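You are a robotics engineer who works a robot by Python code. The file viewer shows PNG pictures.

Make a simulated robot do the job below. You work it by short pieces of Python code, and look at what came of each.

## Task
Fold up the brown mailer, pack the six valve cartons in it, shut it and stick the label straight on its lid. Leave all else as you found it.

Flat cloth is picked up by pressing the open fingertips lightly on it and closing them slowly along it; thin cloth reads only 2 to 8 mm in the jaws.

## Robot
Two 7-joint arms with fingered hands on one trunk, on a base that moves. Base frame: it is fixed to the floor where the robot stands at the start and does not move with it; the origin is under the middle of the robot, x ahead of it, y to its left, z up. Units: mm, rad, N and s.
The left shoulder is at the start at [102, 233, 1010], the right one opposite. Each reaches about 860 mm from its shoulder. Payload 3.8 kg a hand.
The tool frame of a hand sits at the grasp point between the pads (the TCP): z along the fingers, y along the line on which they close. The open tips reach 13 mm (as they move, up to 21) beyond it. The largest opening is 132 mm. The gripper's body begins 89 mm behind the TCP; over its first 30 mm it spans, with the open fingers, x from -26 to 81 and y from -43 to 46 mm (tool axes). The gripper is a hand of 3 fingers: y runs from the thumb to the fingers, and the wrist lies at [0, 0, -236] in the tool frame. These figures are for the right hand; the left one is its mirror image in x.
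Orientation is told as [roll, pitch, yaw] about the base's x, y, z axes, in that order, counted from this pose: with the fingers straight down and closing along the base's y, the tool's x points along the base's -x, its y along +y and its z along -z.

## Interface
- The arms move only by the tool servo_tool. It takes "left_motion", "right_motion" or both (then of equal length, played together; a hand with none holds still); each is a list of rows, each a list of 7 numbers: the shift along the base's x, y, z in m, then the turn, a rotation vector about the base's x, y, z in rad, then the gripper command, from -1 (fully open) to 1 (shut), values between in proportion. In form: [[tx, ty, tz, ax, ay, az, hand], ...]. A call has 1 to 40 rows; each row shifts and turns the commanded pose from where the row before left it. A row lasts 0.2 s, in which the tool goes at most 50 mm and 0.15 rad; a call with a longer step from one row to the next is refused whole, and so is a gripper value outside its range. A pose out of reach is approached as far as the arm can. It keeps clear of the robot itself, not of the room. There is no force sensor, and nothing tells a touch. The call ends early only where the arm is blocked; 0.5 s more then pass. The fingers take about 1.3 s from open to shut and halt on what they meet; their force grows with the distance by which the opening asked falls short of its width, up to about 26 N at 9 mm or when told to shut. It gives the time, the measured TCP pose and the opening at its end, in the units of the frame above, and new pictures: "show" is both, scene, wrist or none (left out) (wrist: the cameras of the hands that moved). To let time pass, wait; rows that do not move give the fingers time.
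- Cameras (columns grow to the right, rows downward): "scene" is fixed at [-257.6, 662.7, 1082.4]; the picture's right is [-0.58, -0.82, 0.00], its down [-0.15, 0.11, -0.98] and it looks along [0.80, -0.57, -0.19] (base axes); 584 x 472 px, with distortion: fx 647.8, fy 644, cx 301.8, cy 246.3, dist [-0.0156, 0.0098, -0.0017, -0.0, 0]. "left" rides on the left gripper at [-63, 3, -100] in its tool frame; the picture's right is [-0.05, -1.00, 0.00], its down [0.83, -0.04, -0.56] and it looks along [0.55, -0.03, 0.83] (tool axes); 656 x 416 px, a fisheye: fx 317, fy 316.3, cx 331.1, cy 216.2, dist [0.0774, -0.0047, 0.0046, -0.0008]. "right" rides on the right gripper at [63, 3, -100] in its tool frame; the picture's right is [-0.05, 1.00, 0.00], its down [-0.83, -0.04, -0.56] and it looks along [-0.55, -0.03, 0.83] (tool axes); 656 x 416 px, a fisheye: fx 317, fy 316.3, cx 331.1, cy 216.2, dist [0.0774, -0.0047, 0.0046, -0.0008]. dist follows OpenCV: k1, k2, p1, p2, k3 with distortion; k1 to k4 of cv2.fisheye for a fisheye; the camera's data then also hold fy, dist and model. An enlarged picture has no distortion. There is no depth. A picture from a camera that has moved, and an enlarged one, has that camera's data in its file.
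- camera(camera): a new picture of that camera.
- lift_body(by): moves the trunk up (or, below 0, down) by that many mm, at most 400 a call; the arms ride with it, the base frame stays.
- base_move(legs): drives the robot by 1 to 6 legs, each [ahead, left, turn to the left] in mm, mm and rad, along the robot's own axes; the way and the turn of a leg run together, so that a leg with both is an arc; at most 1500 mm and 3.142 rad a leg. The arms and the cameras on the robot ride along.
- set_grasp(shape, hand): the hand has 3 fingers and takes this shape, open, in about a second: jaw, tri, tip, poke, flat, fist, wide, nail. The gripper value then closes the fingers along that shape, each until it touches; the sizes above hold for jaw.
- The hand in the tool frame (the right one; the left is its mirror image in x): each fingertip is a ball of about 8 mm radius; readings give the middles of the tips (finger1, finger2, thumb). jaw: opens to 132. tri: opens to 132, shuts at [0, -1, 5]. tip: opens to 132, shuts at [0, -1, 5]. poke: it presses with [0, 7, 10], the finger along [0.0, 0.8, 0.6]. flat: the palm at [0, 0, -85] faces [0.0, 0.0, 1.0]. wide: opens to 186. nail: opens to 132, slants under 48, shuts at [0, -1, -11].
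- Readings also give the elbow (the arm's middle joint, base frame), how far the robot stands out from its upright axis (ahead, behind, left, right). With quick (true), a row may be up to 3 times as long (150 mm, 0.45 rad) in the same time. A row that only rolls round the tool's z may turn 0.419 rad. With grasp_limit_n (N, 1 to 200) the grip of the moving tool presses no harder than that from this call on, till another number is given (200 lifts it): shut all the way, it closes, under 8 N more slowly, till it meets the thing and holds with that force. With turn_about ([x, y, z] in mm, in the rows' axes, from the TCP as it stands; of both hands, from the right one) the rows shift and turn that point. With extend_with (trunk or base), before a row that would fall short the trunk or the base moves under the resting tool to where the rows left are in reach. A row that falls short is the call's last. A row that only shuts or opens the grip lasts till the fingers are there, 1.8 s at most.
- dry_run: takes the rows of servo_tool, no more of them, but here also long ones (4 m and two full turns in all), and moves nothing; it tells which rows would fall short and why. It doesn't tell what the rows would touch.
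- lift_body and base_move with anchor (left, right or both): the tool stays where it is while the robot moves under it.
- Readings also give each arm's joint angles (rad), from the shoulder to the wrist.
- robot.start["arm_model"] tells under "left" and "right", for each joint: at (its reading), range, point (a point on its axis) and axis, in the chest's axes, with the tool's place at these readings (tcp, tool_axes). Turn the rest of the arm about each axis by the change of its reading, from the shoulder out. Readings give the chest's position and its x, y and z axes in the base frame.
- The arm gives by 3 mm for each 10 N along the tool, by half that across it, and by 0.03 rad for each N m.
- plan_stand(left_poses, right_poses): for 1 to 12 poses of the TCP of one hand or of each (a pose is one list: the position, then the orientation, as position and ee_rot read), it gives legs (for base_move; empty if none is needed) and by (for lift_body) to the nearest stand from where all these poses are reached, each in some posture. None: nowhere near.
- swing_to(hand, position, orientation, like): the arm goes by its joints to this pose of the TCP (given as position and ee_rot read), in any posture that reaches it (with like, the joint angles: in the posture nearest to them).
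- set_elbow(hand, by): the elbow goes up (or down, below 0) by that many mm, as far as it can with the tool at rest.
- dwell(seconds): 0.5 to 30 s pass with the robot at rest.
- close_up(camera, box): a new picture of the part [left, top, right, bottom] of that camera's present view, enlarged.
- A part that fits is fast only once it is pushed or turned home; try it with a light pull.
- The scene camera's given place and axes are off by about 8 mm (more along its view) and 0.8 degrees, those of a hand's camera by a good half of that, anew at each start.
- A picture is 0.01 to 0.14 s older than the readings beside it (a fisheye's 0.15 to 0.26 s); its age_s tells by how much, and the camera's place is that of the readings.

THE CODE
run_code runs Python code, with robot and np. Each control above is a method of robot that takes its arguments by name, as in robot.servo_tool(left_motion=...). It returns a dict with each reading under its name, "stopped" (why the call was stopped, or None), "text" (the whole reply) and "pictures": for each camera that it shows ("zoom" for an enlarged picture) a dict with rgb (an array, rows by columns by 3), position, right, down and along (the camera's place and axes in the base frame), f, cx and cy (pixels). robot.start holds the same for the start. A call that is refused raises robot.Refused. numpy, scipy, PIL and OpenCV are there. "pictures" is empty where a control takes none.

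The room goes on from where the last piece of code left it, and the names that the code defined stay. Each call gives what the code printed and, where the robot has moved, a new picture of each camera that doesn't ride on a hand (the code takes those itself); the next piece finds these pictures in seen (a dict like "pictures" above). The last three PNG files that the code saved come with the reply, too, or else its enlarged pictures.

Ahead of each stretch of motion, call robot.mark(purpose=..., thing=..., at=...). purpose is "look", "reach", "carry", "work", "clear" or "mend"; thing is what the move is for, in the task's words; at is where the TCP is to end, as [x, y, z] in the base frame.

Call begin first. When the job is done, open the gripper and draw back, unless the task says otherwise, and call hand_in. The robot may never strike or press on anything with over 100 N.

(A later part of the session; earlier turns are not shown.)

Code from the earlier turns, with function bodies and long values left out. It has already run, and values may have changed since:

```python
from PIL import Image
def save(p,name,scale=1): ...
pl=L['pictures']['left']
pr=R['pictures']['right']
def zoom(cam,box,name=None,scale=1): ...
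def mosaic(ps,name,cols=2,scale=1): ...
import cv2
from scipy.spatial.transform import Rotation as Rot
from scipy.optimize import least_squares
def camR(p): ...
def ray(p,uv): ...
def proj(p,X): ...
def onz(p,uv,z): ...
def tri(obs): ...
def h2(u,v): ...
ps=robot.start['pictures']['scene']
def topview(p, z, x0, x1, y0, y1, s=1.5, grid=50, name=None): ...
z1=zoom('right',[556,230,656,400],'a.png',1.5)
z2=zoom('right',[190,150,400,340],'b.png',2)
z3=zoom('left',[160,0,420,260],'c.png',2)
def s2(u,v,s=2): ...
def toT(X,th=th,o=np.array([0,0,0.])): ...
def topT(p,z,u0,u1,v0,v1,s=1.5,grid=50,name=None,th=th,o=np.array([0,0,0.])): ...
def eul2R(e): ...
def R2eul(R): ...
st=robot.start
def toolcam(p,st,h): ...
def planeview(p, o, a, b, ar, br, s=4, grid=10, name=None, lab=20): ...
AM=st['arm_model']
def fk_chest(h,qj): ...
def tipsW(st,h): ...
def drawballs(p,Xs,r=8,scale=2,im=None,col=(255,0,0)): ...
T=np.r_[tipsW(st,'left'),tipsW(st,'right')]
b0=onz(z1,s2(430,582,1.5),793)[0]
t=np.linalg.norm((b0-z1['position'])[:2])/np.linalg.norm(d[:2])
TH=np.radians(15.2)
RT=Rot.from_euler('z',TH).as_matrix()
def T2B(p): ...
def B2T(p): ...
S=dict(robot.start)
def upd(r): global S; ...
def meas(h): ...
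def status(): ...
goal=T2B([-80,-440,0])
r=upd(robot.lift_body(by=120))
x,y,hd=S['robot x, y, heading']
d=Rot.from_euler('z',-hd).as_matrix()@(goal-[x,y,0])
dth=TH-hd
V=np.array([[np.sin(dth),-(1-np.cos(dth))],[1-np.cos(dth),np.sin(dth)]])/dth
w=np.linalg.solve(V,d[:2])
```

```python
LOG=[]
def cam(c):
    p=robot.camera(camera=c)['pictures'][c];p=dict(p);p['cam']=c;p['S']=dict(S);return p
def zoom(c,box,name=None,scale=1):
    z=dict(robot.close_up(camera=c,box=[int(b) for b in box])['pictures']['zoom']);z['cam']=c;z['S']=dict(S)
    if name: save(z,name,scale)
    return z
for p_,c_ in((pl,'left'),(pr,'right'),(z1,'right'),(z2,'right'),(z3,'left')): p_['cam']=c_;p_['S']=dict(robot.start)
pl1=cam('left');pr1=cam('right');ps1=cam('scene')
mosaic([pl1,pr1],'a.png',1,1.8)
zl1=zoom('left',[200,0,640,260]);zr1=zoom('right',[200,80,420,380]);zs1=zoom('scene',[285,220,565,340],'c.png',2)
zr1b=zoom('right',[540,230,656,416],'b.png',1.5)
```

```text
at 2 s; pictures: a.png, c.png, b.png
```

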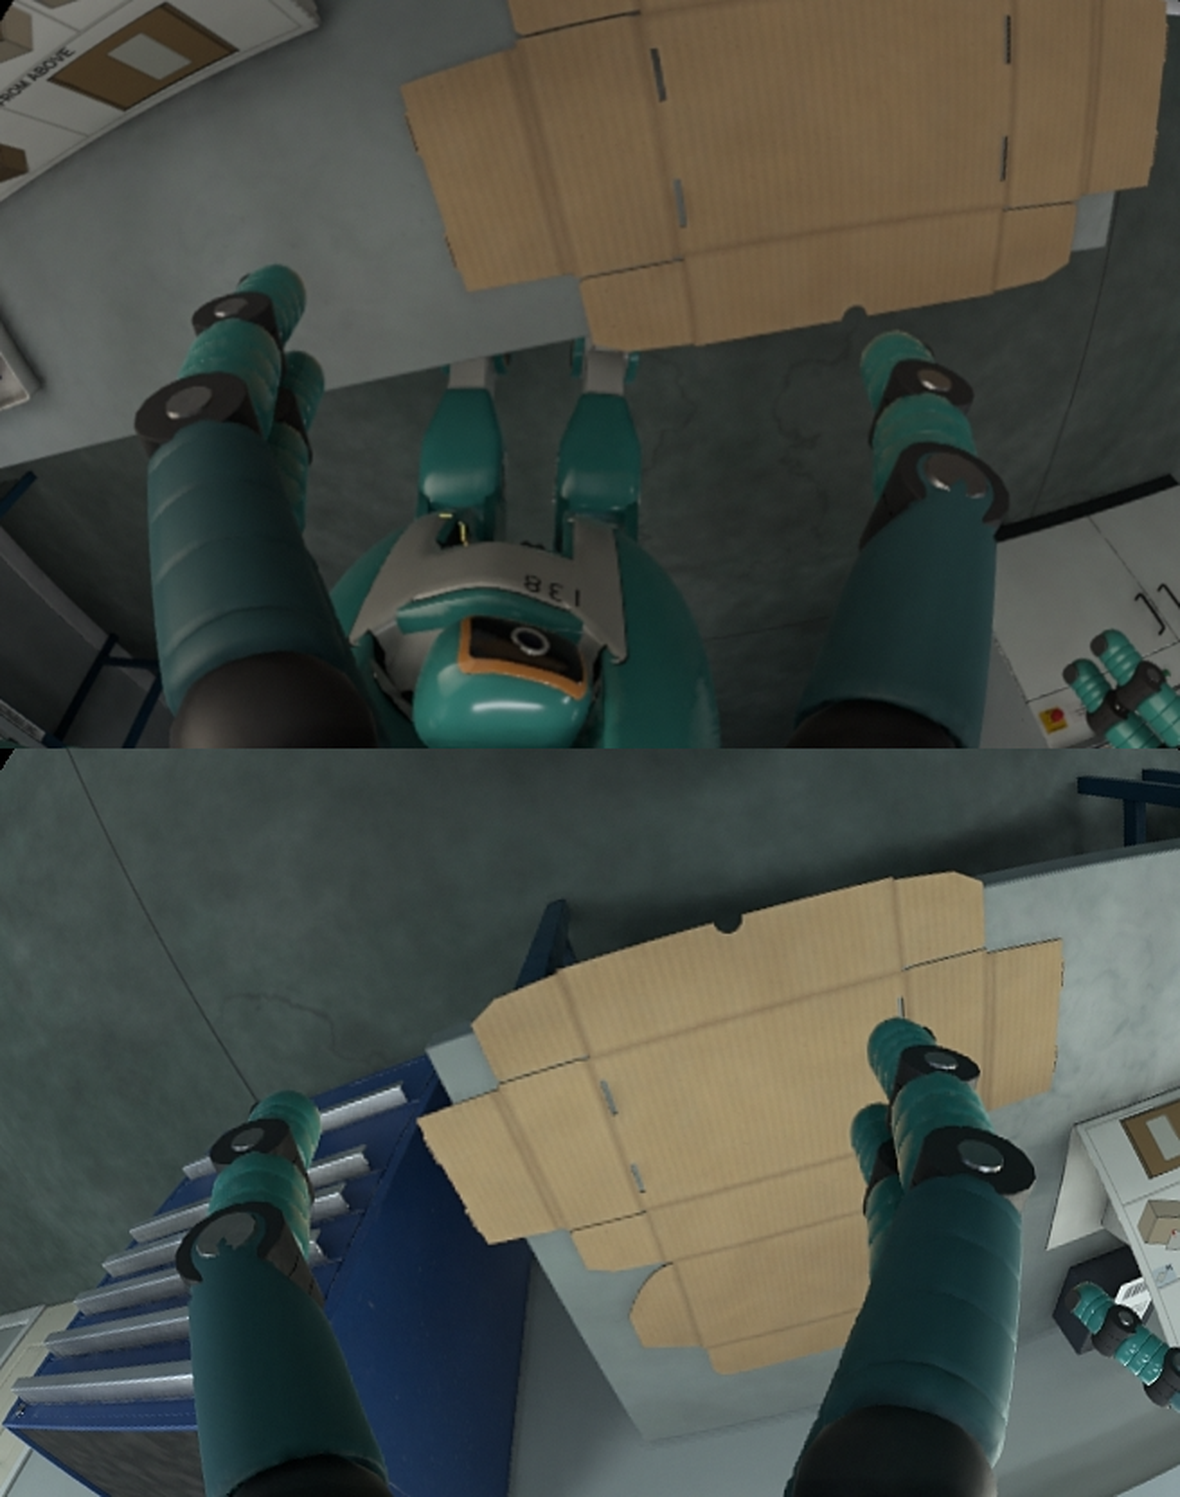

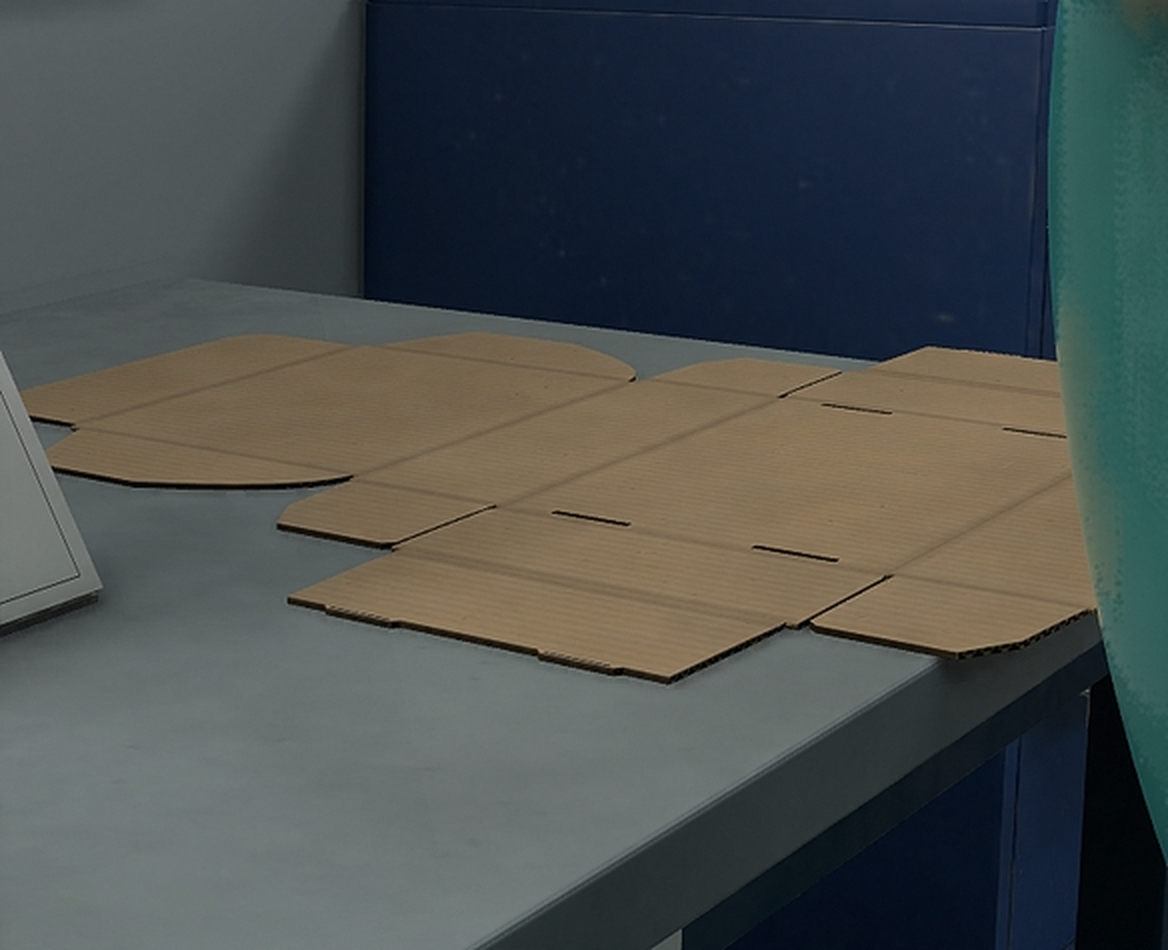

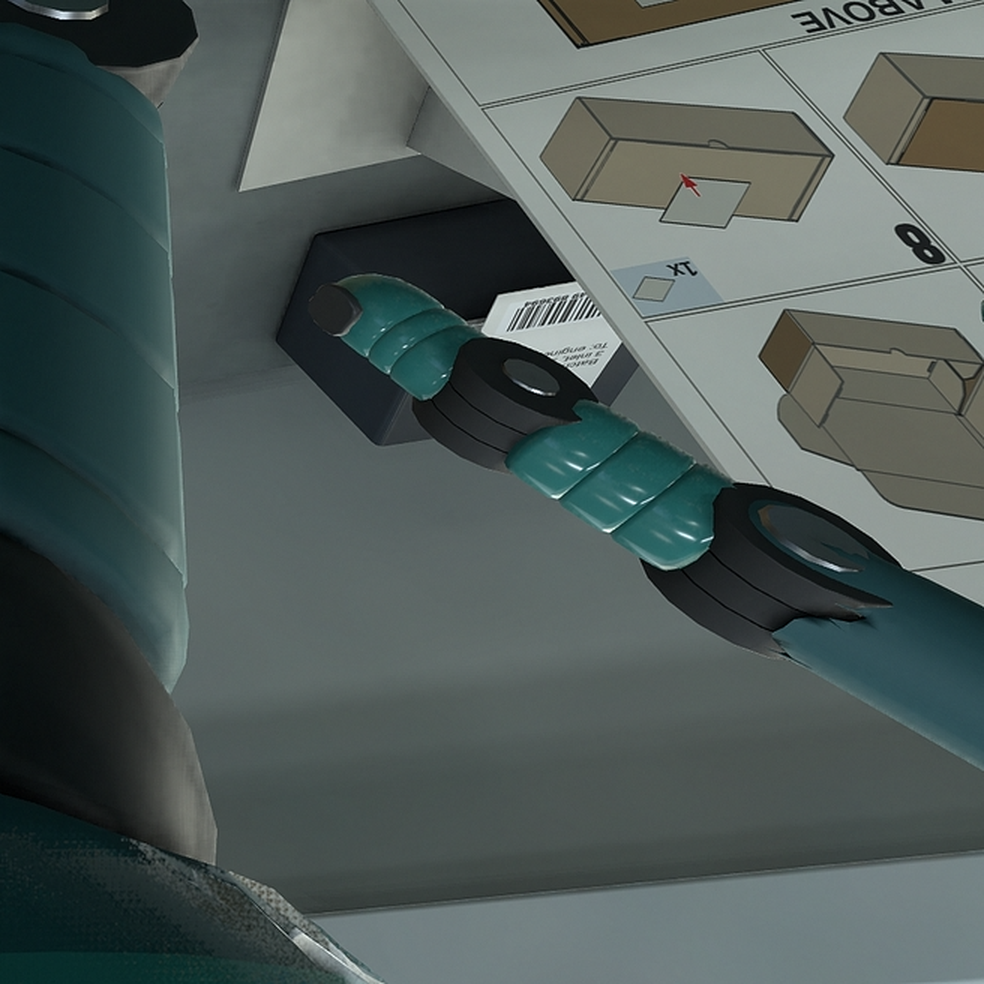

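```python
def chestT(Sx=None):
    Sx=Sx or S
    return B2T(Sx['chest position']),RT.T@np.array(Sx['chest axes']).T
def fkT(h,q,ch=None):
    c,Cc=ch or chestT()
    p,R,pts=fk_chest(h,q)
    return Cc@p+c,Cc@R,[Cc@a+c for a,b in pts],[Cc@b for a,b in pts]
def ik(h,p,R,q0,ch=None,iters=60):
    q=np.array(q0,float);rg=np.array(AM[h]['range']);mid=rg.mean(1);half=(rg[:,1]-rg[:,0])/2
    for it in range(iters):
        pp,RR,pts,ax=fkT(h,q,ch)
        e=np.r_[(p-pp)/300,Rot.from_matrix(R@RR.T).as_rotvec()]
        J=np.array([np.r_[np.cross(a,pp-o)/300,a] for o,a in zip(pts,ax)]).T
        Jp=J.T@np.linalg.inv(J@J.T+1e-4*np.eye(6))
        g=-((q-mid)/half)**5*0.15
        dq=Jp@e+(np.eye(7)-Jp@J)@g
        n=np.abs(dq).max()
        if n>0.2: dq*=0.2/n
        q=np.clip(q+dq,rg[:,0]+.02,rg[:,1]-.02)
        if it>8 and np.linalg.norm(e)<1e-3: break
    pp,RR,pts,ax=fkT(h,q,ch)
    return q,np.linalg.norm(p-pp),np.linalg.norm(Rot.from_matrix(R@RR.T).as_rotvec()),pts
def frame(z,y):
    z=np.array(z,float);z/=np.linalg.norm(z);y=np.array(y,float);y-=z*(y@z);y/=np.linalg.norm(y)
    return np.stack([np.cross(y,z),y,z],1)
def rot(ax,deg): 
    ax={'x':[1,0,0],'y':[0,1,0],'z':[0,0,1]}.get(ax,ax) if isinstance(ax,str) else ax
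    ax=np.array(ax,float);return Rot.from_rotvec(ax/np.linalg.norm(ax)*np.radians(deg)).as_matrix()
def interp(p0,R0_,p1,R1,n):
    rv=Rot.from_matrix(R1@R0_.T).as_rotvec()
    return [(p0+(p1-p0)*k/n,Rot.from_rotvec(rv*k/n).as_matrix()@R0_) for k in range(1,n+1)]
def simpath(h,wps,ch=None,q0=None,verbose=True):
    q=np.array(q0 if q0 is not None else S[h+'_joint angles']);p,R,_,_=fkT(h,q,ch)
    for w in wps:
        p1,R1=np.array(w[0],float),w[1]
        n=int(max(1,np.linalg.norm(p1-p)/60,np.linalg.norm(Rot.from_matrix(R1@R.T).as_rotvec())/0.25))
        worst=0
        for pp,RR in interp(p,R,p1,R1,n):
            q,ep,er,pts=ik(h,pp,RR,q,ch,25);worst=max(worst,ep+er*200)
        p,R=p1,R1
        if verbose: print(p1.round(),'q',q.round(2),'err %.0f'%worst,'elb',pts[3].round(),'wr',pts[5].round())
    return q
ZT=793.
Cr=Rot.from_euler('z',-S['robot x, y, heading'][2]).as_matrix()@np.array(S['chest axes']).T
def standch(u,v,z=1120.6): return np.array([u+26.5,v,z]),Cr
ch=standch(-80,-440)
O=np.array([330,-459,ZT])
def backpose(a,r,Y,beta=0,O=O,off=21):
    # right hand under the back wall at fold angle a
    Ra=rot('y',-a);rad=Ra@[1,0,0];n=Ra@[0,0,-1]
    p=O+[82.5,Y,3]+rad*r+n*(off+3)
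    z=np.array([0,1,0])*np.cos(np.radians(beta))-n*np.sin(np.radians(beta))
    return p,frame(z,-rad)
print('right')
Rf=frame([0.3,0.9,-0.3],[-1,0,0])
q=simpath('right',[(O+[120,-260,140],frame([0.3,0.6,-0.7],[-1,0.3,0]))]+[backpose(-3,143,-165),backpose(22,143,-165),backpose(40,100,-110),backpose(60,68,-108),backpose(90,68,-108),backpose(130,68,-108)],ch)
print('left')
Hl=rot('y',-40)@frame([0,0,-1],[0,-1,0])
q=simpath('left',[([400,-300,950],frame([0.3,0,-1],[-1,0,0])),([405,-304,806],Hl),(O+[5,45,13],Hl),(O+[5,45,13],frame([0,0,-1],[0,-1,0]))],ch)
print(Hl)
```

```text
right
[ 450. -719.  933.] q [-0.73  2.26  0.71  1.67 -0.22  0.64  0.05] err 0 elb [ 121. -932. 1243.] wr [ 377. -865. 1104.]
[ 554. -624.  765.] q [-1.13  2.55  0.54  0.7   1.27  1.85 -1.02] err 593 elb [ 193. -890. 1184.] wr [  440. -1033.  1095.]
[ 554. -624.  827.] q [-1.13  2.55  0.56  0.69  1.23  1.81 -1.32] err 506 elb [ 193. -890. 1184.] wr [  443. -1031.  1099.]
[ 505. -569.  842.] q [-1.13  2.55  0.64  0.97  1.11  1.61 -1.71] err 396 elb [ 194. -888. 1185.] wr [ 441. -969. 1038.]
[ 467. -567.  843.] q [-1.13  2.55  0.65  1.11  1.06  1.55 -2.12] err 340 elb [ 194. -888. 1185.] wr [ 431. -941. 1011.]
[ 436. -567.  864.] q [-1.13  2.55  0.68  1.23  0.99  1.48 -2.65] err 301 elb [ 195. -887. 1186.] wr [ 423. -908.  993.]
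[ 387. -567.  864.] q [-1.13  2.55  0.88  1.43  0.8   1.32 -2.98] err 224 elb [ 198. -883. 1189.] wr [ 422. -824. 1000.]
left
[ 400. -300.  950.] q [ 2.06  1.18 -1.5   2.12 -1.64  1.34  1.41] err 0 elb [ 241.  -19. 1222.] wr [ 332. -300. 1176.]
[ 405. -304.  806.] q [ 0.97  0.82 -0.88  2.27 -2.83  1.65  2.86] err 0 elb [179. -20. 931.] wr [ 253. -304.  987.]
[ 335. -414.  806.] q [ 1.11  0.49 -1.14  2.27 -2.84  1.96  2.98] err 62 elb [ 217. -128.  903.] wr [ 182. -412.  988.]
[ 335. -414.  806.] q [ 1.32  0.53 -0.91  1.88 -2.03  1.88  2.98] err 4 elb [ 264. -134.  965.] wr [ 335. -414. 1042.]
[[ 0.766  0.     0.643]
 [ 0.    -1.     0.   ]
 [ 0.643  0.    -0.766]]
at 2 s; pictures: none, as the robot has not moved
```

```python
rng=np.random.default_rng(0)
def multi(h,p,R,ch=None,n=25):
    rg=np.array(AM[h]['range']);out=[]
    for k in range(n):
        q,ep,er,pts=ik(h,np.array(p,float),R,rng.uniform(rg[:,0],rg[:,1])*0.8+0.1,ch,50)
        if ep<2 and er<0.01:
            m=np.min(np.minimum(q-rg[:,0],rg[:,1]-q));out.append((m,q,pts[3]))
    out.sort(key=lambda a:-a[0]);return out
for a,r,Y in [(-3,143,-165),(60,68,-108),(130,68,-108)]:
    print(a)
    for m,q,e in multi('right',*backpose(a,r,Y),ch,15)[:4]: print(' ',round(m,2),q.round(2),e.round())
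Hv=frame([0,0,-1],[-1,0,0]);Ht=rot('y',-30)@Hv
q=simpath('left',[([400,-300,950],Hv),([405,-304,806],Hv),(O+[5,45,13],Hv),(O+[5,45,13],Ht)],ch)
```

```text
-3
60
  0.75 [ 1.07  0.89 -0.93  1.04 -0.23  1.26 -1.44] [ 200. -867.  962.]
  0.67 [ 0.94  0.76 -0.54  1.04 -0.6   1.34 -1.26] [ 182. -848.  921.]
  0.65 [ 0.93  0.73 -0.48  1.04 -0.65  1.36 -1.23] [ 180. -844.  915.]
  0.51 [ 0.87  0.56 -0.12  1.03  2.14 -1.5   2.04] [ 171. -808.  884.]
130
  0.5 [ 0.63  0.78 -0.28  1.5   2.37 -1.24  0.86] [  99. -880.  887.]
  0.41 [ 0.61  0.39  0.19  1.5   1.9  -1.6   1.09] [  91. -786.  827.]
  0.35 [ 0.62  0.33  0.25  1.5   1.84 -1.65  1.1 ] [  93. -771.  823.]
  0.31 [ 1.56  1.18 -1.97  1.52 -2.55 -1.15 -0.14] [ 223. -902. 1093.]
[ 400. -300.  950.] q [ 2.1   1.1  -1.57  1.84 -1.3   1.41  1.15] err 0 elb [ 255.  -42. 1228.] wr [ 400. -300. 1186.]
[ 405. -304.  806.] q [ 1.84  0.97 -1.63  1.79 -1.56  1.21  1.21] err 0 elb [ 278.  -54. 1146.] wr [ 405. -304. 1042.]
[ 335. -414.  806.] q [ 1.88  0.72 -1.6   1.89 -1.63  1.26  1.58] err 0 elb [ 307. -131. 1135.] wr [ 335. -414. 1042.]
[ 335. -414.  806.] q [ 1.89  0.64 -1.74  2.22 -2.3   1.46  2.14] err 0 elb [ 312. -155. 1127.] wr [ 217. -414. 1011.]
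at 2 s; pictures: none, as the robot has not moved
```

```python
def crop(p,box,s=4,name=None,grid=20):
    l,t,r,b=box
    im=cv2.resize(p['rgb'][t:b,l:r].astype(np.uint8),None,fx=s,fy=s,interpolation=cv2.INTER_CUBIC)
    im=np.ascontiguousarray(im)
    if grid:
        for x in range(int(np.ceil(l/grid))*grid,r,grid):
            c=int((x-l+.5)*s);cv2.line(im,(c,0),(c,6),(255,255,0),1);cv2.putText(im,str(x),(c-10,18),0,0.4,(255,255,0),1)
        for y in range(int(np.ceil(t/grid))*grid,b,grid):
            c=int((y-t+.5)*s);cv2.line(im,(0,c),(6,c),(255,255,0),1);cv2.putText(im,str(y),(8,c+4),0,0.4,(255,255,0),1)
    if name: Image.fromarray(im).save(name)
    return im
mosaic([crop(pr,[150,160,310,416]),crop(pr1,[150,160,310,416])],'a.png')
```

```text
at 2 s; pictures: a.png
```

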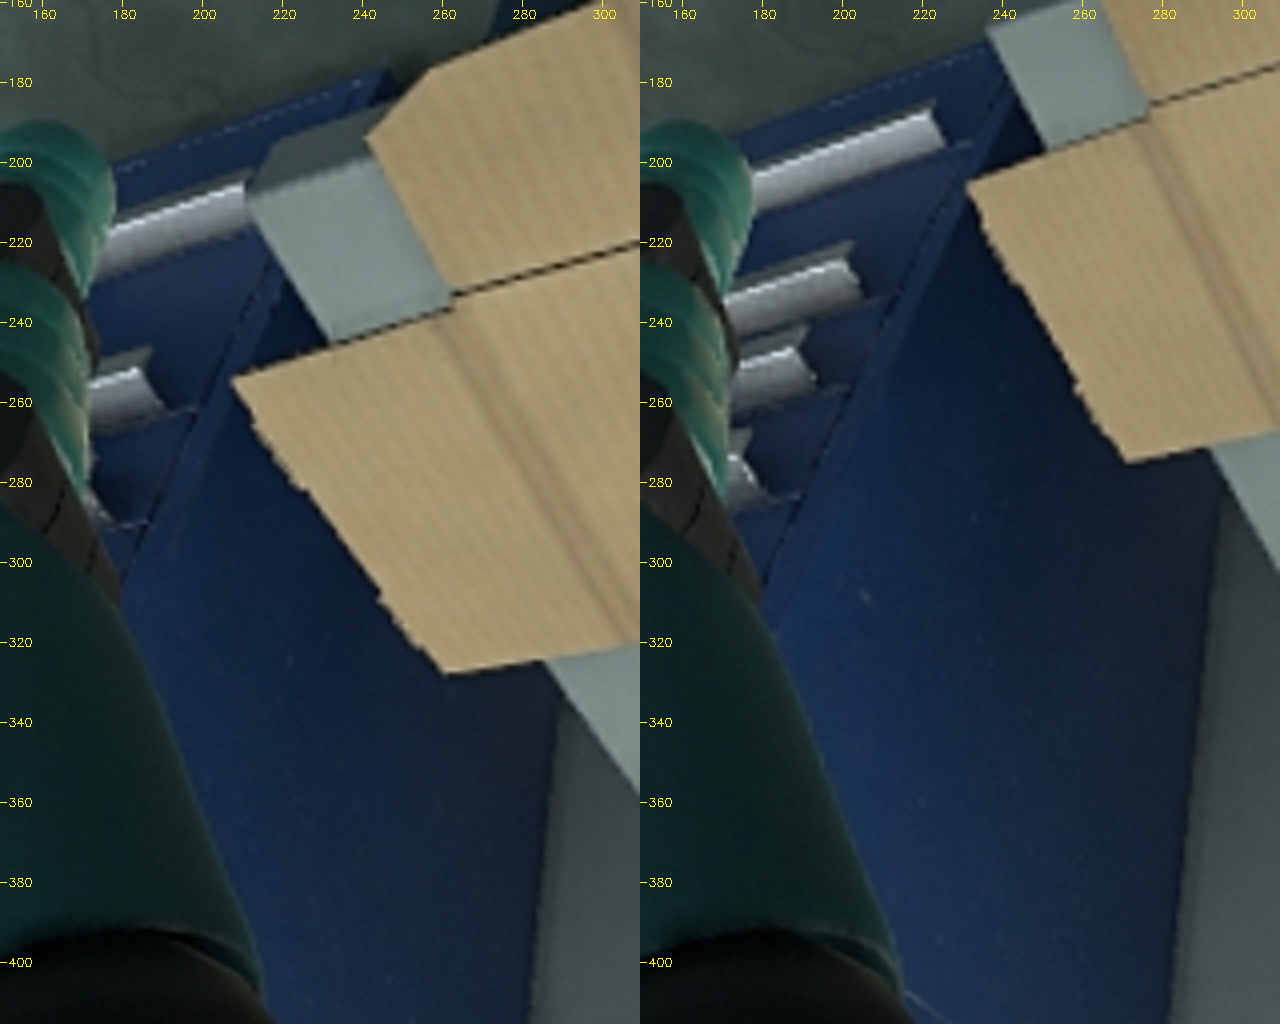

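```python
for a,b in [((187.3,246),(203,219.5)),((198,261.5),(212.5,233.5)),((185.5,290.5),(202,256.5))]:
    X,e=tri([(pr,np.array(a)),(pr1,np.array(b))]);print(B2T(X).round(),e)
# back-left vertical edge of cabinet: scene + right
d=ray(ps1,(373,200))[0];d2=ray(pr1,(290,340))[0]
t=np.linalg.solve(np.c_[d[:2],-d2[:2]],(pr1['position']-ps1['position'])[:2]);X=ps1['position']+d*t[0];print('back-left edge',B2T(X))
d=ray(ps1,(373,163))[0];print('top',B2T(ps1['position']+d*t[0]))
```

```text
[ 469. -894.  519.] [0.12588603522180294, 0.1265195061114114]
[ 510. -881.  535.] [0.2154440063069914, 0.20918437160822853]
[ 510. -877.  633.] [0.15911165506930044, 0.16069319906139756]
back-left edge [ 924.719 -815.919  870.748]
top [ 931.466 -822.309  973.956]
at 2 s; pictures: none, as the robot has not moved
```

```python
robot.mark(purpose='reach',thing='brown mailer',at=[477,-225,810])
r=upd(robot.base_move(legs=[[42,-395,0.003]]));print(r['text'])
pl2=cam('left');pr2=cam('right');ps2=cam('scene')
mosaic([pl2,pr2],'a.png',1,1.8)
```

```text
t: 5.8
left_position: [480.0, -452.0, 1075.9]
left_ee_rot: [0.004, 0.0, 0.006]
left_opening: 132.0
left_shape: jaw
left_fingertips: [[-12.2, 74.3, 4.0], [11.6, 74.5, 5.2], [-0.5, -75.0, 3.5]]
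left_joint angles: [2.145, 0.51, -1.047, 1.468, -1.354, 1.871, -0.079]
left_elbow: [425.2, -173.2, 1215.2]
right_position: [349.2, -761.4, 1099.9]
right_ee_rot: [0.002, 0.002, 0.003]
right_opening: 131.9
right_shape: jaw
right_fingertips: [[12.2, 73.9, 4.9], [-12.9, 74.2, 4.7], [-0.9, -75.5, 3.4]]
right_joint angles: [-0.021, 1.843, 1.031, 2.084, -1.004, 1.953, 2.381]
right_elbow: [143.8, -939.7, 1211.8]
trunk travel left (down, up): [-418.0, 63.0]
robot x, y, heading: [42.4, -393.0, 0.004]
stands out: [523.0, 280.0, 304.0, 621.0]
chest position: [70.2, -394.0, 1120.7]
chest axes: [[0.9325, 0.0041, -0.3611], [-0.0039, 1.0, 0.0012], [0.3611, 0.0003, 0.9325]]
at 6 s; pictures: scene, a.png
```

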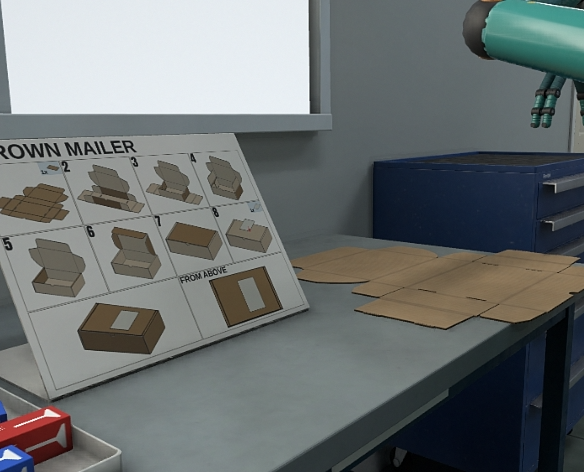

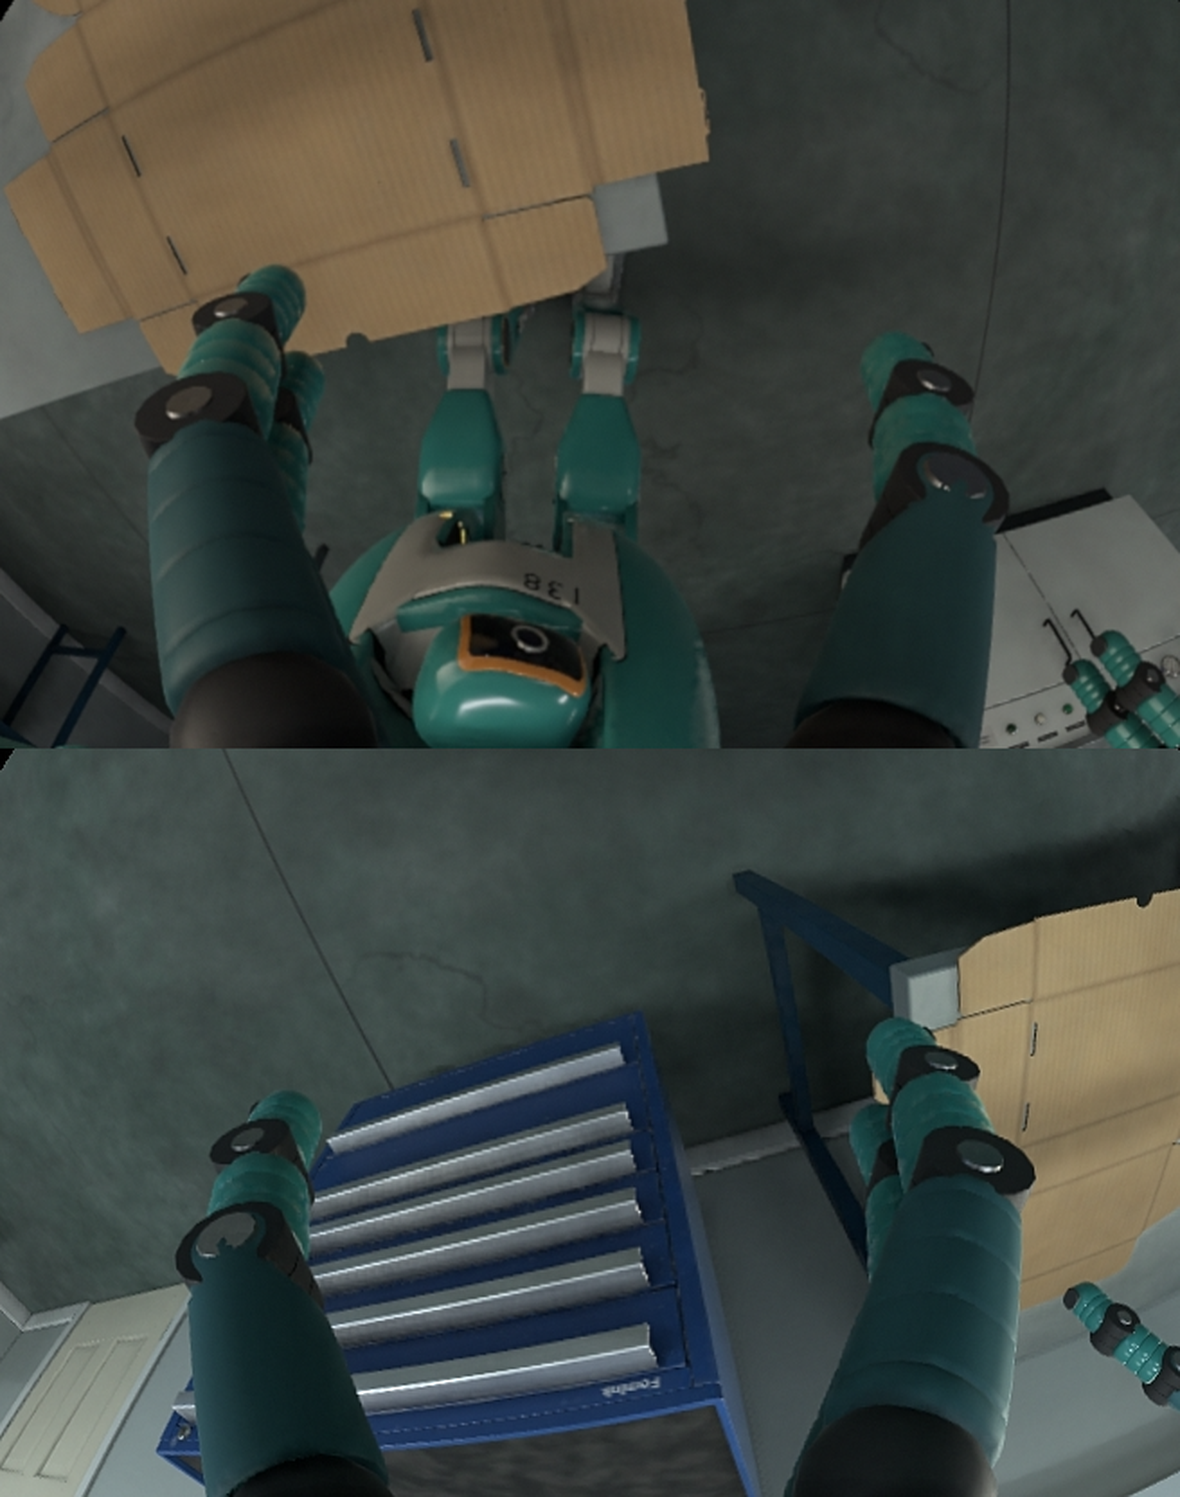

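```python
# blank model: local X toward lid, Y left, z=0 on inside (top) face
D=dict(hx=82.5,ey=128.,sy=131.,wall=75.,lidc=158.5,tuckc=318.5,tucke=387.5,oe=207.5,se=213.5,ie=288.5,t=3.)
def panels():
    P={}
    P['base']=(None,None,None,[(-82.5,-131),(82.5,-131),(82.5,131),(-82.5,131)])
    P['front']=('base',(-82.5,0),(0,1),[(-82.5,128),(-158,128),(-158,-128),(-82.5,-128)])
    P['back']=('base',(82.5,0),(0,-1),[(82.5,-128),(158.5,-128),(158.5,128),(82.5,128)])
    P['lid']=('back',(158.5,0),(0,-1),[(158.5,-121.5),(318.5,-121.5),(318.5,121.5),(158.5,121.5)])
    P['tuck']=('lid',(318.5,0),(0,-1),[(318.5,-118),(370,-116),(382,-110),(387.5,-98),(387.5,98),(382,110),(370,116),(318.5,118)])
    for s,n in((1,'L'),(-1,'R')):
        P['out'+n]=('base',(0,s*131),(s,0),[(-84.3,s*131),(-84.3,s*207.5),(84.3,s*207.5),(84.3,s*131)])
        P['top'+n]=('out'+n,(0,s*207.5),(s,0),[(-79.3,s*207.5),(-79.3,s*213.5),(79.3,s*213.5),(79.3,s*207.5)])
        P['in'+n]=('top'+n,(0,s*213.5),(s,0),[(-79.3,s*213.5),(-76.8,s*288.5),(76.8,s*288.5),(79.3,s*213.5)])
        P['fe'+n]=('front',(0,s*128),(s,0),[(-86.5,s*128),(-86.5,s*202),(-90,s*206),(-140.5,s*206),(-152.5,s*181),(-155.5,s*128)])
        P['be'+n]=('back',(0,s*128),(s,0),[(86.5,s*128),(86.5,s*202),(90,s*206),(140.5,s*206),(152.5,s*181),(155.5,s*128)])
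        P['w'+n]=('lid',(0,s*121.5),(s,0),[(160,s*121.5),(165,s*138),(178,s*156),(198,s*173),(225,s*186),(290,s*186),(314,s*121.5)])
    return P
PAN=panels()
def boxT(pose,ang):
    # pose: x,y,yaw(deg),z of top face ; ang dict in degrees
    Ts={};B=np.eye(4);B[:3,:3]=rot('z',pose[2]);B[:3,3]=[pose[0],pose[1],pose[3]]
    for k,(par,pt,ax,poly) in PAN.items():
        if par is None: Ts[k]=B;continue
        H=np.eye(4);Rr=rot([ax[0],ax[1],0],ang.get(k,0));p=np.array([pt[0],pt[1],0.]);H[:3,:3]=Rr;H[:3,3]=p-Rr@p
        Ts[k]=Ts[par]@H
    return Ts
def xf(T,P):
    P=np.asarray(P,float)
    if P.shape[-1]==2: P=np.concatenate([P,np.zeros(P.shape[:-1]+(1,))],-1)
    return P@T[:3,:3].T+T[:3,3]
CAL={c:np.zeros(6) for c in('left','right','scene')}
def cc(p,cal=None):
    c=(cal or CAL)[p['cam']];q=dict(p);Rm=camR(p)
    q['position']=p['position']+Rm@c[:3];Rn=Rm@Rot.from_rotvec(np.radians(c[3:])).as_matrix()
    q['right'],q['down'],q['along']=Rn.T
    return q
def polyline(im,q,P,scale,col,closed=True):
    P=np.asarray(P,float)
    if closed: P=np.r_[P,P[:1]]
    pts=np.concatenate([np.linspace(a,b,10) for a,b in zip(P[:-1],P[1:])])
    uv=(proj(q,pts)+.5)*scale-.5
    for a,b in zip(uv[:-1],uv[1:]):
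        if max(np.abs(a).max(),np.abs(b).max())<5000: cv2.line(im,tuple(np.round(a*8).astype(int)),tuple(np.round(b*8).astype(int)),col,1,cv2.LINE_AA,3)
SLOTS=[(sx*43.6,sy*124.4) for sx in(-1,1) for sy in(-1,1)]
def overlay(p,pose,ang={},scale=2,name=None,only=None,tips=True):
    q=cc(p);im=np.ascontiguousarray(cv2.resize(p['rgb'].astype(np.uint8),None,fx=scale,fy=scale,interpolation=cv2.INTER_CUBIC))
    Ts=boxT(pose,ang)
    for k,v in PAN.items():
        if only is None or k in only: polyline(im,q,xf(Ts[k],v[3]),scale,(255,0,0))
    for x,y in SLOTS: polyline(im,q,xf(Ts['base'],[(x-17,y-2.3),(x+17,y-2.3),(x+17,y+2.3),(x-17,y+2.3)]),scale,(0,255,0))
    if tips: drawballs(q,np.r_[tipsW(p['S'],'left'),tipsW(p['S'],'right')],8,scale,im,(255,255,0))
    if name: Image.fromarray(im).save(name)
    return im
# edge samples on the flat blank: (point, outward normal)
def flat_edges():
    E=[]
    def seg(a,b,n):
        a,b=np.array(a,float),np.array(b,float);L=np.linalg.norm(b-a)
        for t in np.linspace(0,1,max(3,int(L/12)))[...]: E.append((a+(b-a)*t,np.array(n,float)))
    for s in(1,-1):
        seg((-158,s*20),(-158,s*120),(-1,0))
        seg((-135,s*206),(-96,s*206),(0,s));seg((135,s*206),(96,s*206),(0,s))
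        seg((-20,s*288.5),(20,s*288.5),(0,s))
        seg((-79,s*222),(-77,s*282),(-1,0));seg((79,s*222),(77,s*282),(1,0))
        for x in(-43.6,43.6):
            seg((x-10,s*122.1),(x+10,s*122.1),(0,s));seg((x-10,s*126.7),(x+10,s*126.7),(0,-s))
    return E
FE=flat_edges()
from scipy.ndimage import map_coordinates,gaussian_filter1d
def brown(p):
    a=p['rgb'].astype(float);return a[...,0]-a[...,2]
def find_edges(p,pose,rng_mm=12):
    q=cc(p);Bm=brown(p);T=boxT(pose,{})['base'];out=[];H,W=Bm.shape
    for a,n in FE:
        rr=rng_mm if abs(a[1])>140 or abs(a[0])>100 else min(rng_mm,3)
        s=np.linspace(-rr-2,rr+2,121);uv=proj(q,xf(T,a+s[:,None]*n))
        if uv.min()<3 or uv[:,0].max()>W-4 or uv[:,1].max()>H-4: continue
        v=map_coordinates(Bm,[uv[:,1],uv[:,0]],order=1);g=-np.gradient(gaussian_filter1d(v,3))
        k=np.argmax(g)
        if k<6 or k>114: continue
        lo=v[k:].min();hi=v[:k].max()
        if hi<25 or hi-lo<18 or lo<-22: continue
        out.append((a,n,uv[k]))
    return out
def edge_res(q,T,obs,sc=1):
    if not obs: return np.zeros(0)
    A=np.array([o[0] for o in obs])*sc;N=np.array([o[1] for o in obs]);U=np.array([o[2] for o in obs])
    Tg=np.c_[-N[:,1],N[:,0]]
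    u0=proj(q,xf(T,A));u1=proj(q,xf(T,A+Tg));d=u1-u0;d/=np.linalg.norm(d,axis=1,keepdims=True)
    return (U-u0)[:,0]*d[:,1]-(U-u0)[:,1]*d[:,0]
ps['cam']='scene';ps['S']=dict(robot.start)
zl2=zoom('left',[20,0,400,220]);zr2=zoom('right',[480,80,656,300]);zs2=zoom('scene',[340,230,584,340])
pose0=np.array([477.5,-232,15.2,796.])
PICS=[(p,0) for p in(pl,pr,z2,z3,pl1,pr1,zl1,zr1,pl2,pr2,zl2,zr2)]
poses=[pose0]
def bundle(PICS,poses,extra=None,rngs=(12,6,3),zprior=None):
    global CAL,SC
    for rg in rngs:
        OB=[find_edges(p,poses[e],rg) for p,e in PICS]
        def unpack(x):
            cal={'left':x[:6],'right':x[6:12],'scene':x[12:18]}
            return cal,[np.r_[x[20+3*i:23+3*i],x[18]] for i in range(len(poses))],x[19]
        def f(x):
            cal,ps_,sc=unpack(x);r=[]
            for (p,e),o in zip(PICS,OB): r.append(edge_res(cc(p,cal),boxT(ps_[e],{})['base'],o,sc)*(317/p['f'])**.5/1.5)
            pri=np.r_[np.tile([3,3,3,.35,.35,.35],2),[6,6,10,.6,.6,.6]]
            r.append(x[:18]/pri);r.append([(sc-1)/.01])
            if zprior: r.append([(x[18]-zprior)/.3])
            return np.concatenate(r)
        x0=np.r_[CAL['left'],CAL['right'],CAL['scene'],poses[0][3],1,np.concatenate([p[:3] for p in poses])]
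        s=least_squares(f,x0,loss='soft_l1',f_scale=0.7,x_scale='jac',max_nfev=25)
        CAL,poses,SC=unpack(s.x)
        print(rg,[len(o) for o in OB],'med',np.median(np.abs(s.fun))*1.5)
    print(CAL,poses,SC)
    return poses
poses=bundle(PICS,poses)
mosaic([overlay(pl2,poses[0]),overlay(pr1,poses[0])],'a.png',1,0.9)
```

```text
12 [41, 59, 25, 31, 46, 52, 54, 28, 52, 14, 59, 13] med 0.3658813043636592
6 [55, 60, 25, 31, 68, 60, 76, 36, 65, 19, 74, 24] med 0.4189855302024267
3 [55, 61, 25, 31, 68, 61, 76, 38, 64, 23, 73, 28] med 0.4335041624679017
{'left': array([ 0.147, -6.069, -0.588, -0.393,  0.415,  0.376]), 'right': array([ 0.214, -2.518, -1.919,  0.632,  0.256,  0.395]), 'scene': array([ 0.,  0.,  0., -0., -0.,  0.])} [array([ 476.469, -232.545,   15.033,  791.131])] 1.0039160415074475
at 6 s; pictures: a.png
```

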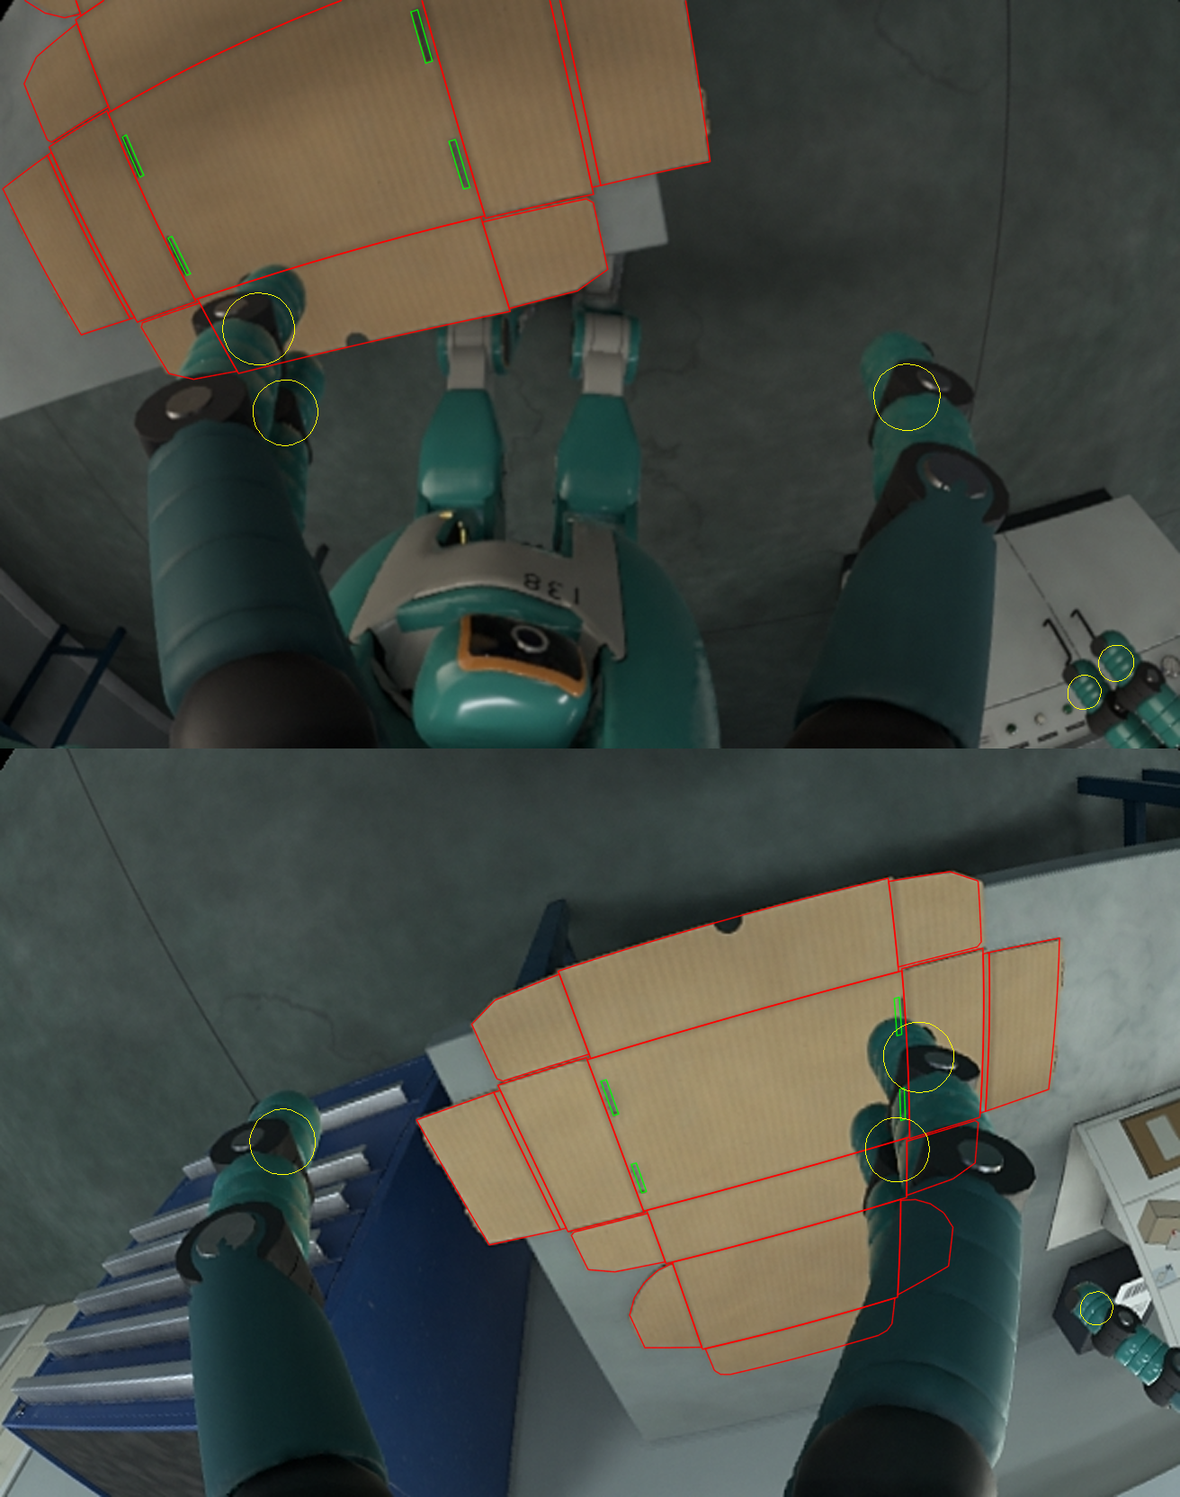

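```python
RTab=RT.copy();RT=np.eye(3)
CMD={}
def sync(h=None):
    for k in([h] if h else['left','right']):
        p,R=meas(k);g=CMD[k][2] if k in CMD else -1.
        CMD[k]=(p,R,g)
sync()
def G(op): return float(np.clip(1-2*op/132.,-1,1))
def dense(h,wps,v=40,w=0.14,smooth=0,start=None):
    p,R,g=start or CMD[h];out=[]
    for wp in wps:
        p1=np.array(wp[0],float);R1=wp[1] if wp[1] is not None else R
        g1=wp[2] if len(wp)>2 and wp[2] is not None else g
        vv=wp[3] if len(wp)>3 else v
        n=int(np.ceil(max(1,np.linalg.norm(p1-p)/vv,np.linalg.norm(Rot.from_matrix(R1@R.T).as_rotvec())/w,abs(g1-g)/0.35)-1e-6))
        for k,(pp,RR) in enumerate(interp(p,R,p1,R1,n)): out.append((pp,RR,g+(g1-g)*(k+1)/n))
        p,R,g=p1,R1,g1
    for _ in range(smooth):
        P=np.array([(start or CMD[h])[0]]+[o[0] for o in out]);P[1:-1]=.25*P[:-2]+.5*P[1:-1]+.25*P[2:]
        out=[(P[i+1],o[1],o[2]) for i,o in enumerate(out)]
    return out
def torows(h,seq):
    p,R,g=CMD[h];rows=[]
    for pp,RR,gg in seq:
        rows.append([*((pp-p)/1000),*Rot.from_matrix(RR@R.T).as_rotvec(),float(np.clip(gg,-1,1))]);p,R=pp,RR
    return [[float(x) for x in r] for r in rows]
def report(hs=('left','right')):
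    for h in hs:
        p,R=meas(h);c=CMD[h]
        print(h,p.round(1),'meas-cmd',(p-c[0]).round(1),'rot',np.degrees(Rot.from_matrix(R@c[1].T).as_rotvec()).round(1),'open',S[h+'_opening'],'q',np.round(S[h+'_joint angles'],2),'elb',np.round(S[h+'_elbow']))
    print('t',S['t'],'stopped:',S['stopped'])
def play(left=None,right=None,dry=False,**kw):
    seqs={h:list(s) for h,s in(('left',left),('right',right)) if s}
    n=max(len(s) for s in seqs.values())
    for s in seqs.values(): s+= [s[-1]]*(n-len(s))
    if dry:
        def thin(s): return s if len(s)<=40 else [s[int(i)] for i in np.linspace(0,len(s)-1,40).round()]
        r=robot.dry_run(**{h+'_motion':torows(h,thin(s)) for h,s in seqs.items()});print(n,'rows; dry:',r['text'][:700]);return r
    for i in range(0,n,40):
        r=upd(robot.servo_tool(**{h+'_motion':torows(h,s[i:i+40]) for h,s in seqs.items()},**kw))
        for h,s in seqs.items(): CMD[h]=s[i:i+40][-1]
        if r['stopped']: print('STOPPED',r['text']);break
    report(list(seqs));return r
def hold(h,n=1): return [CMD[h]]*n
Hv=frame([0,0,-1],[-1,0,0]);Ht=rot('y',-30)@Hv
def L2B(pose,P): return xf(boxT(pose,{})['base'],np.array(P,float))
b0=poses[0];Rb=rot('z',b0[2])
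pH=L2B(b0,[5,45,0]);print(pH)
seq=dense('left',[([pH[0],pH[1],900],Rb@Hv,G(110))],v=30)
play(left=seq,dry=True)
robot.mark(purpose='reach',thing='brown mailer',at=[pH[0],pH[1],806])
play(left=seq)
pl3=cam('left');pr3=cam('right');ps3=cam('scene');zl3=zoom('left',[130,0,530,300])
mosaic([overlay(pl3,b0),overlay(pr3,b0)],'a.png',1,0.9)
```

```text
[ 469.626 -187.788  791.131]
14 rows; dry: every row is in reach
left fingertips at the last pose, as now bent (base frame): [[395.0, -194.0, 895.0], [401.0, -217.0, 895.0], [542.0, -167.0, 896.0]]
left [ 468.  -185.6  899.7] meas-cmd [-1.6  2.2 -0.3] rot [ 0.1 -0.  -0.1] open 109.0 q [ 1.79  1.31 -1.36  2.12 -1.48  1.42  1.46] elb [ 331.   78. 1178.]
t 9.2 stopped: None
at 9 s; pictures: scene, a.png
```

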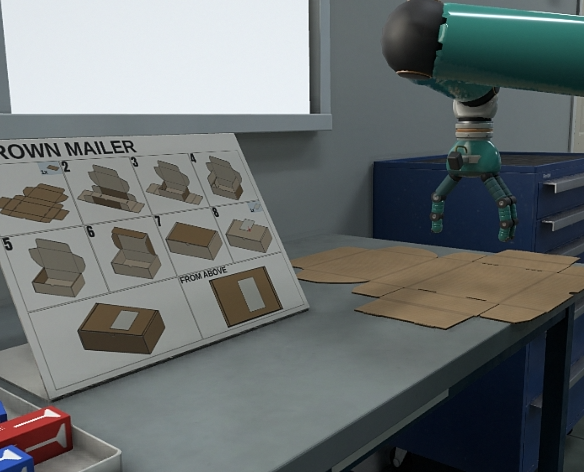

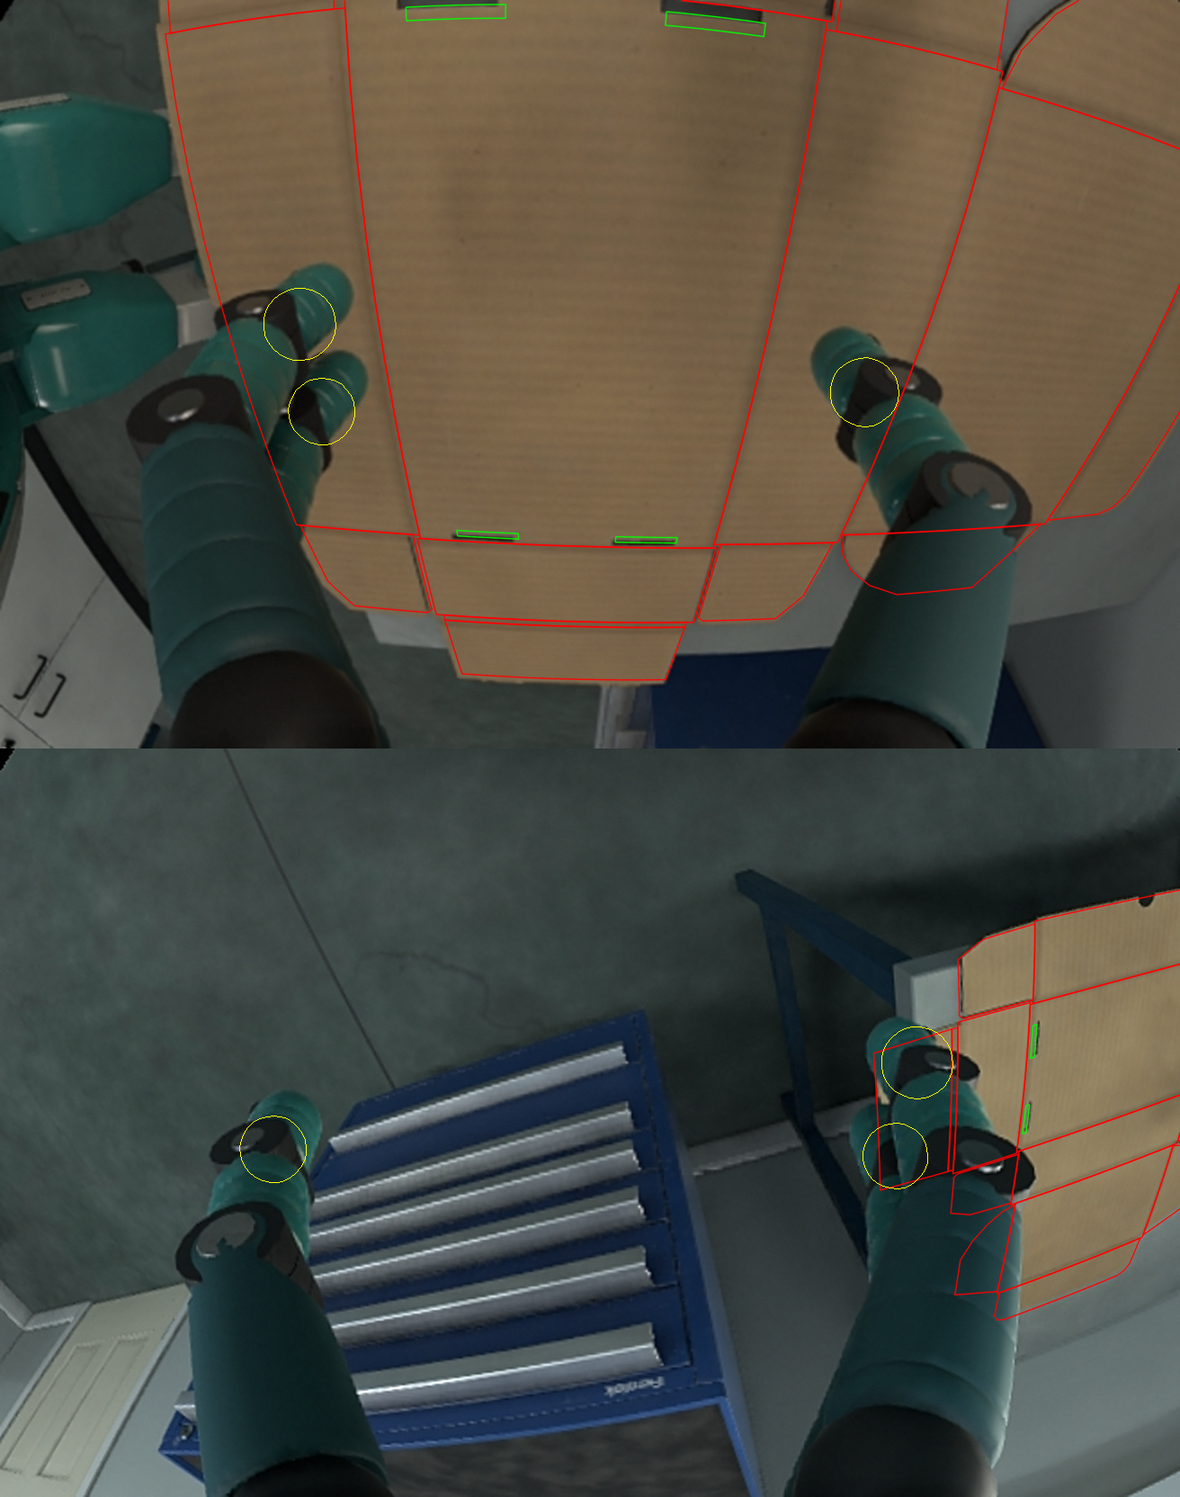

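```python
PICS+=[(pl3,0),(zl3,0),(pr3,0)]
poses=bundle(PICS,poses,rngs=(8,4,3));b0=poses[0]
zs3=zoom('scene',[405,80,555,260])
Image.fromarray(overlay(zs3,b0,scale=2)).save('b.png')
mosaic([overlay(pl3,b0)],'a.png',1,0.9)
print(S['left_fingertips'])
```

```text
8 [55, 60, 24, 31, 67, 60, 75, 36, 65, 23, 74, 27, 39, 38, 25] med 0.5904327195282528
4 [53, 61, 25, 31, 68, 60, 76, 38, 64, 23, 73, 28, 36, 37, 26] med 0.5958833666949639
3 [53, 62, 25, 31, 68, 61, 76, 38, 64, 23, 73, 28, 36, 37, 26] med 0.5882728895499152
{'left': array([ 1.25 , -0.496,  1.245,  0.181,  0.374,  0.335]), 'right': array([-0.842, -2.908, -3.604,  0.592,  0.292,  0.383]), 'scene': array([ 0.,  0., -0.,  0.,  0.,  0.])} [array([ 474.899, -233.269,   15.114,  792.935])] 1.0038001355659467
[[-11.0, 63.4, 5.6], [12.0, 62.7, 4.5], [-0.3, -64.6, 3.3]]
at 9 s; pictures: b.png, a.png
```

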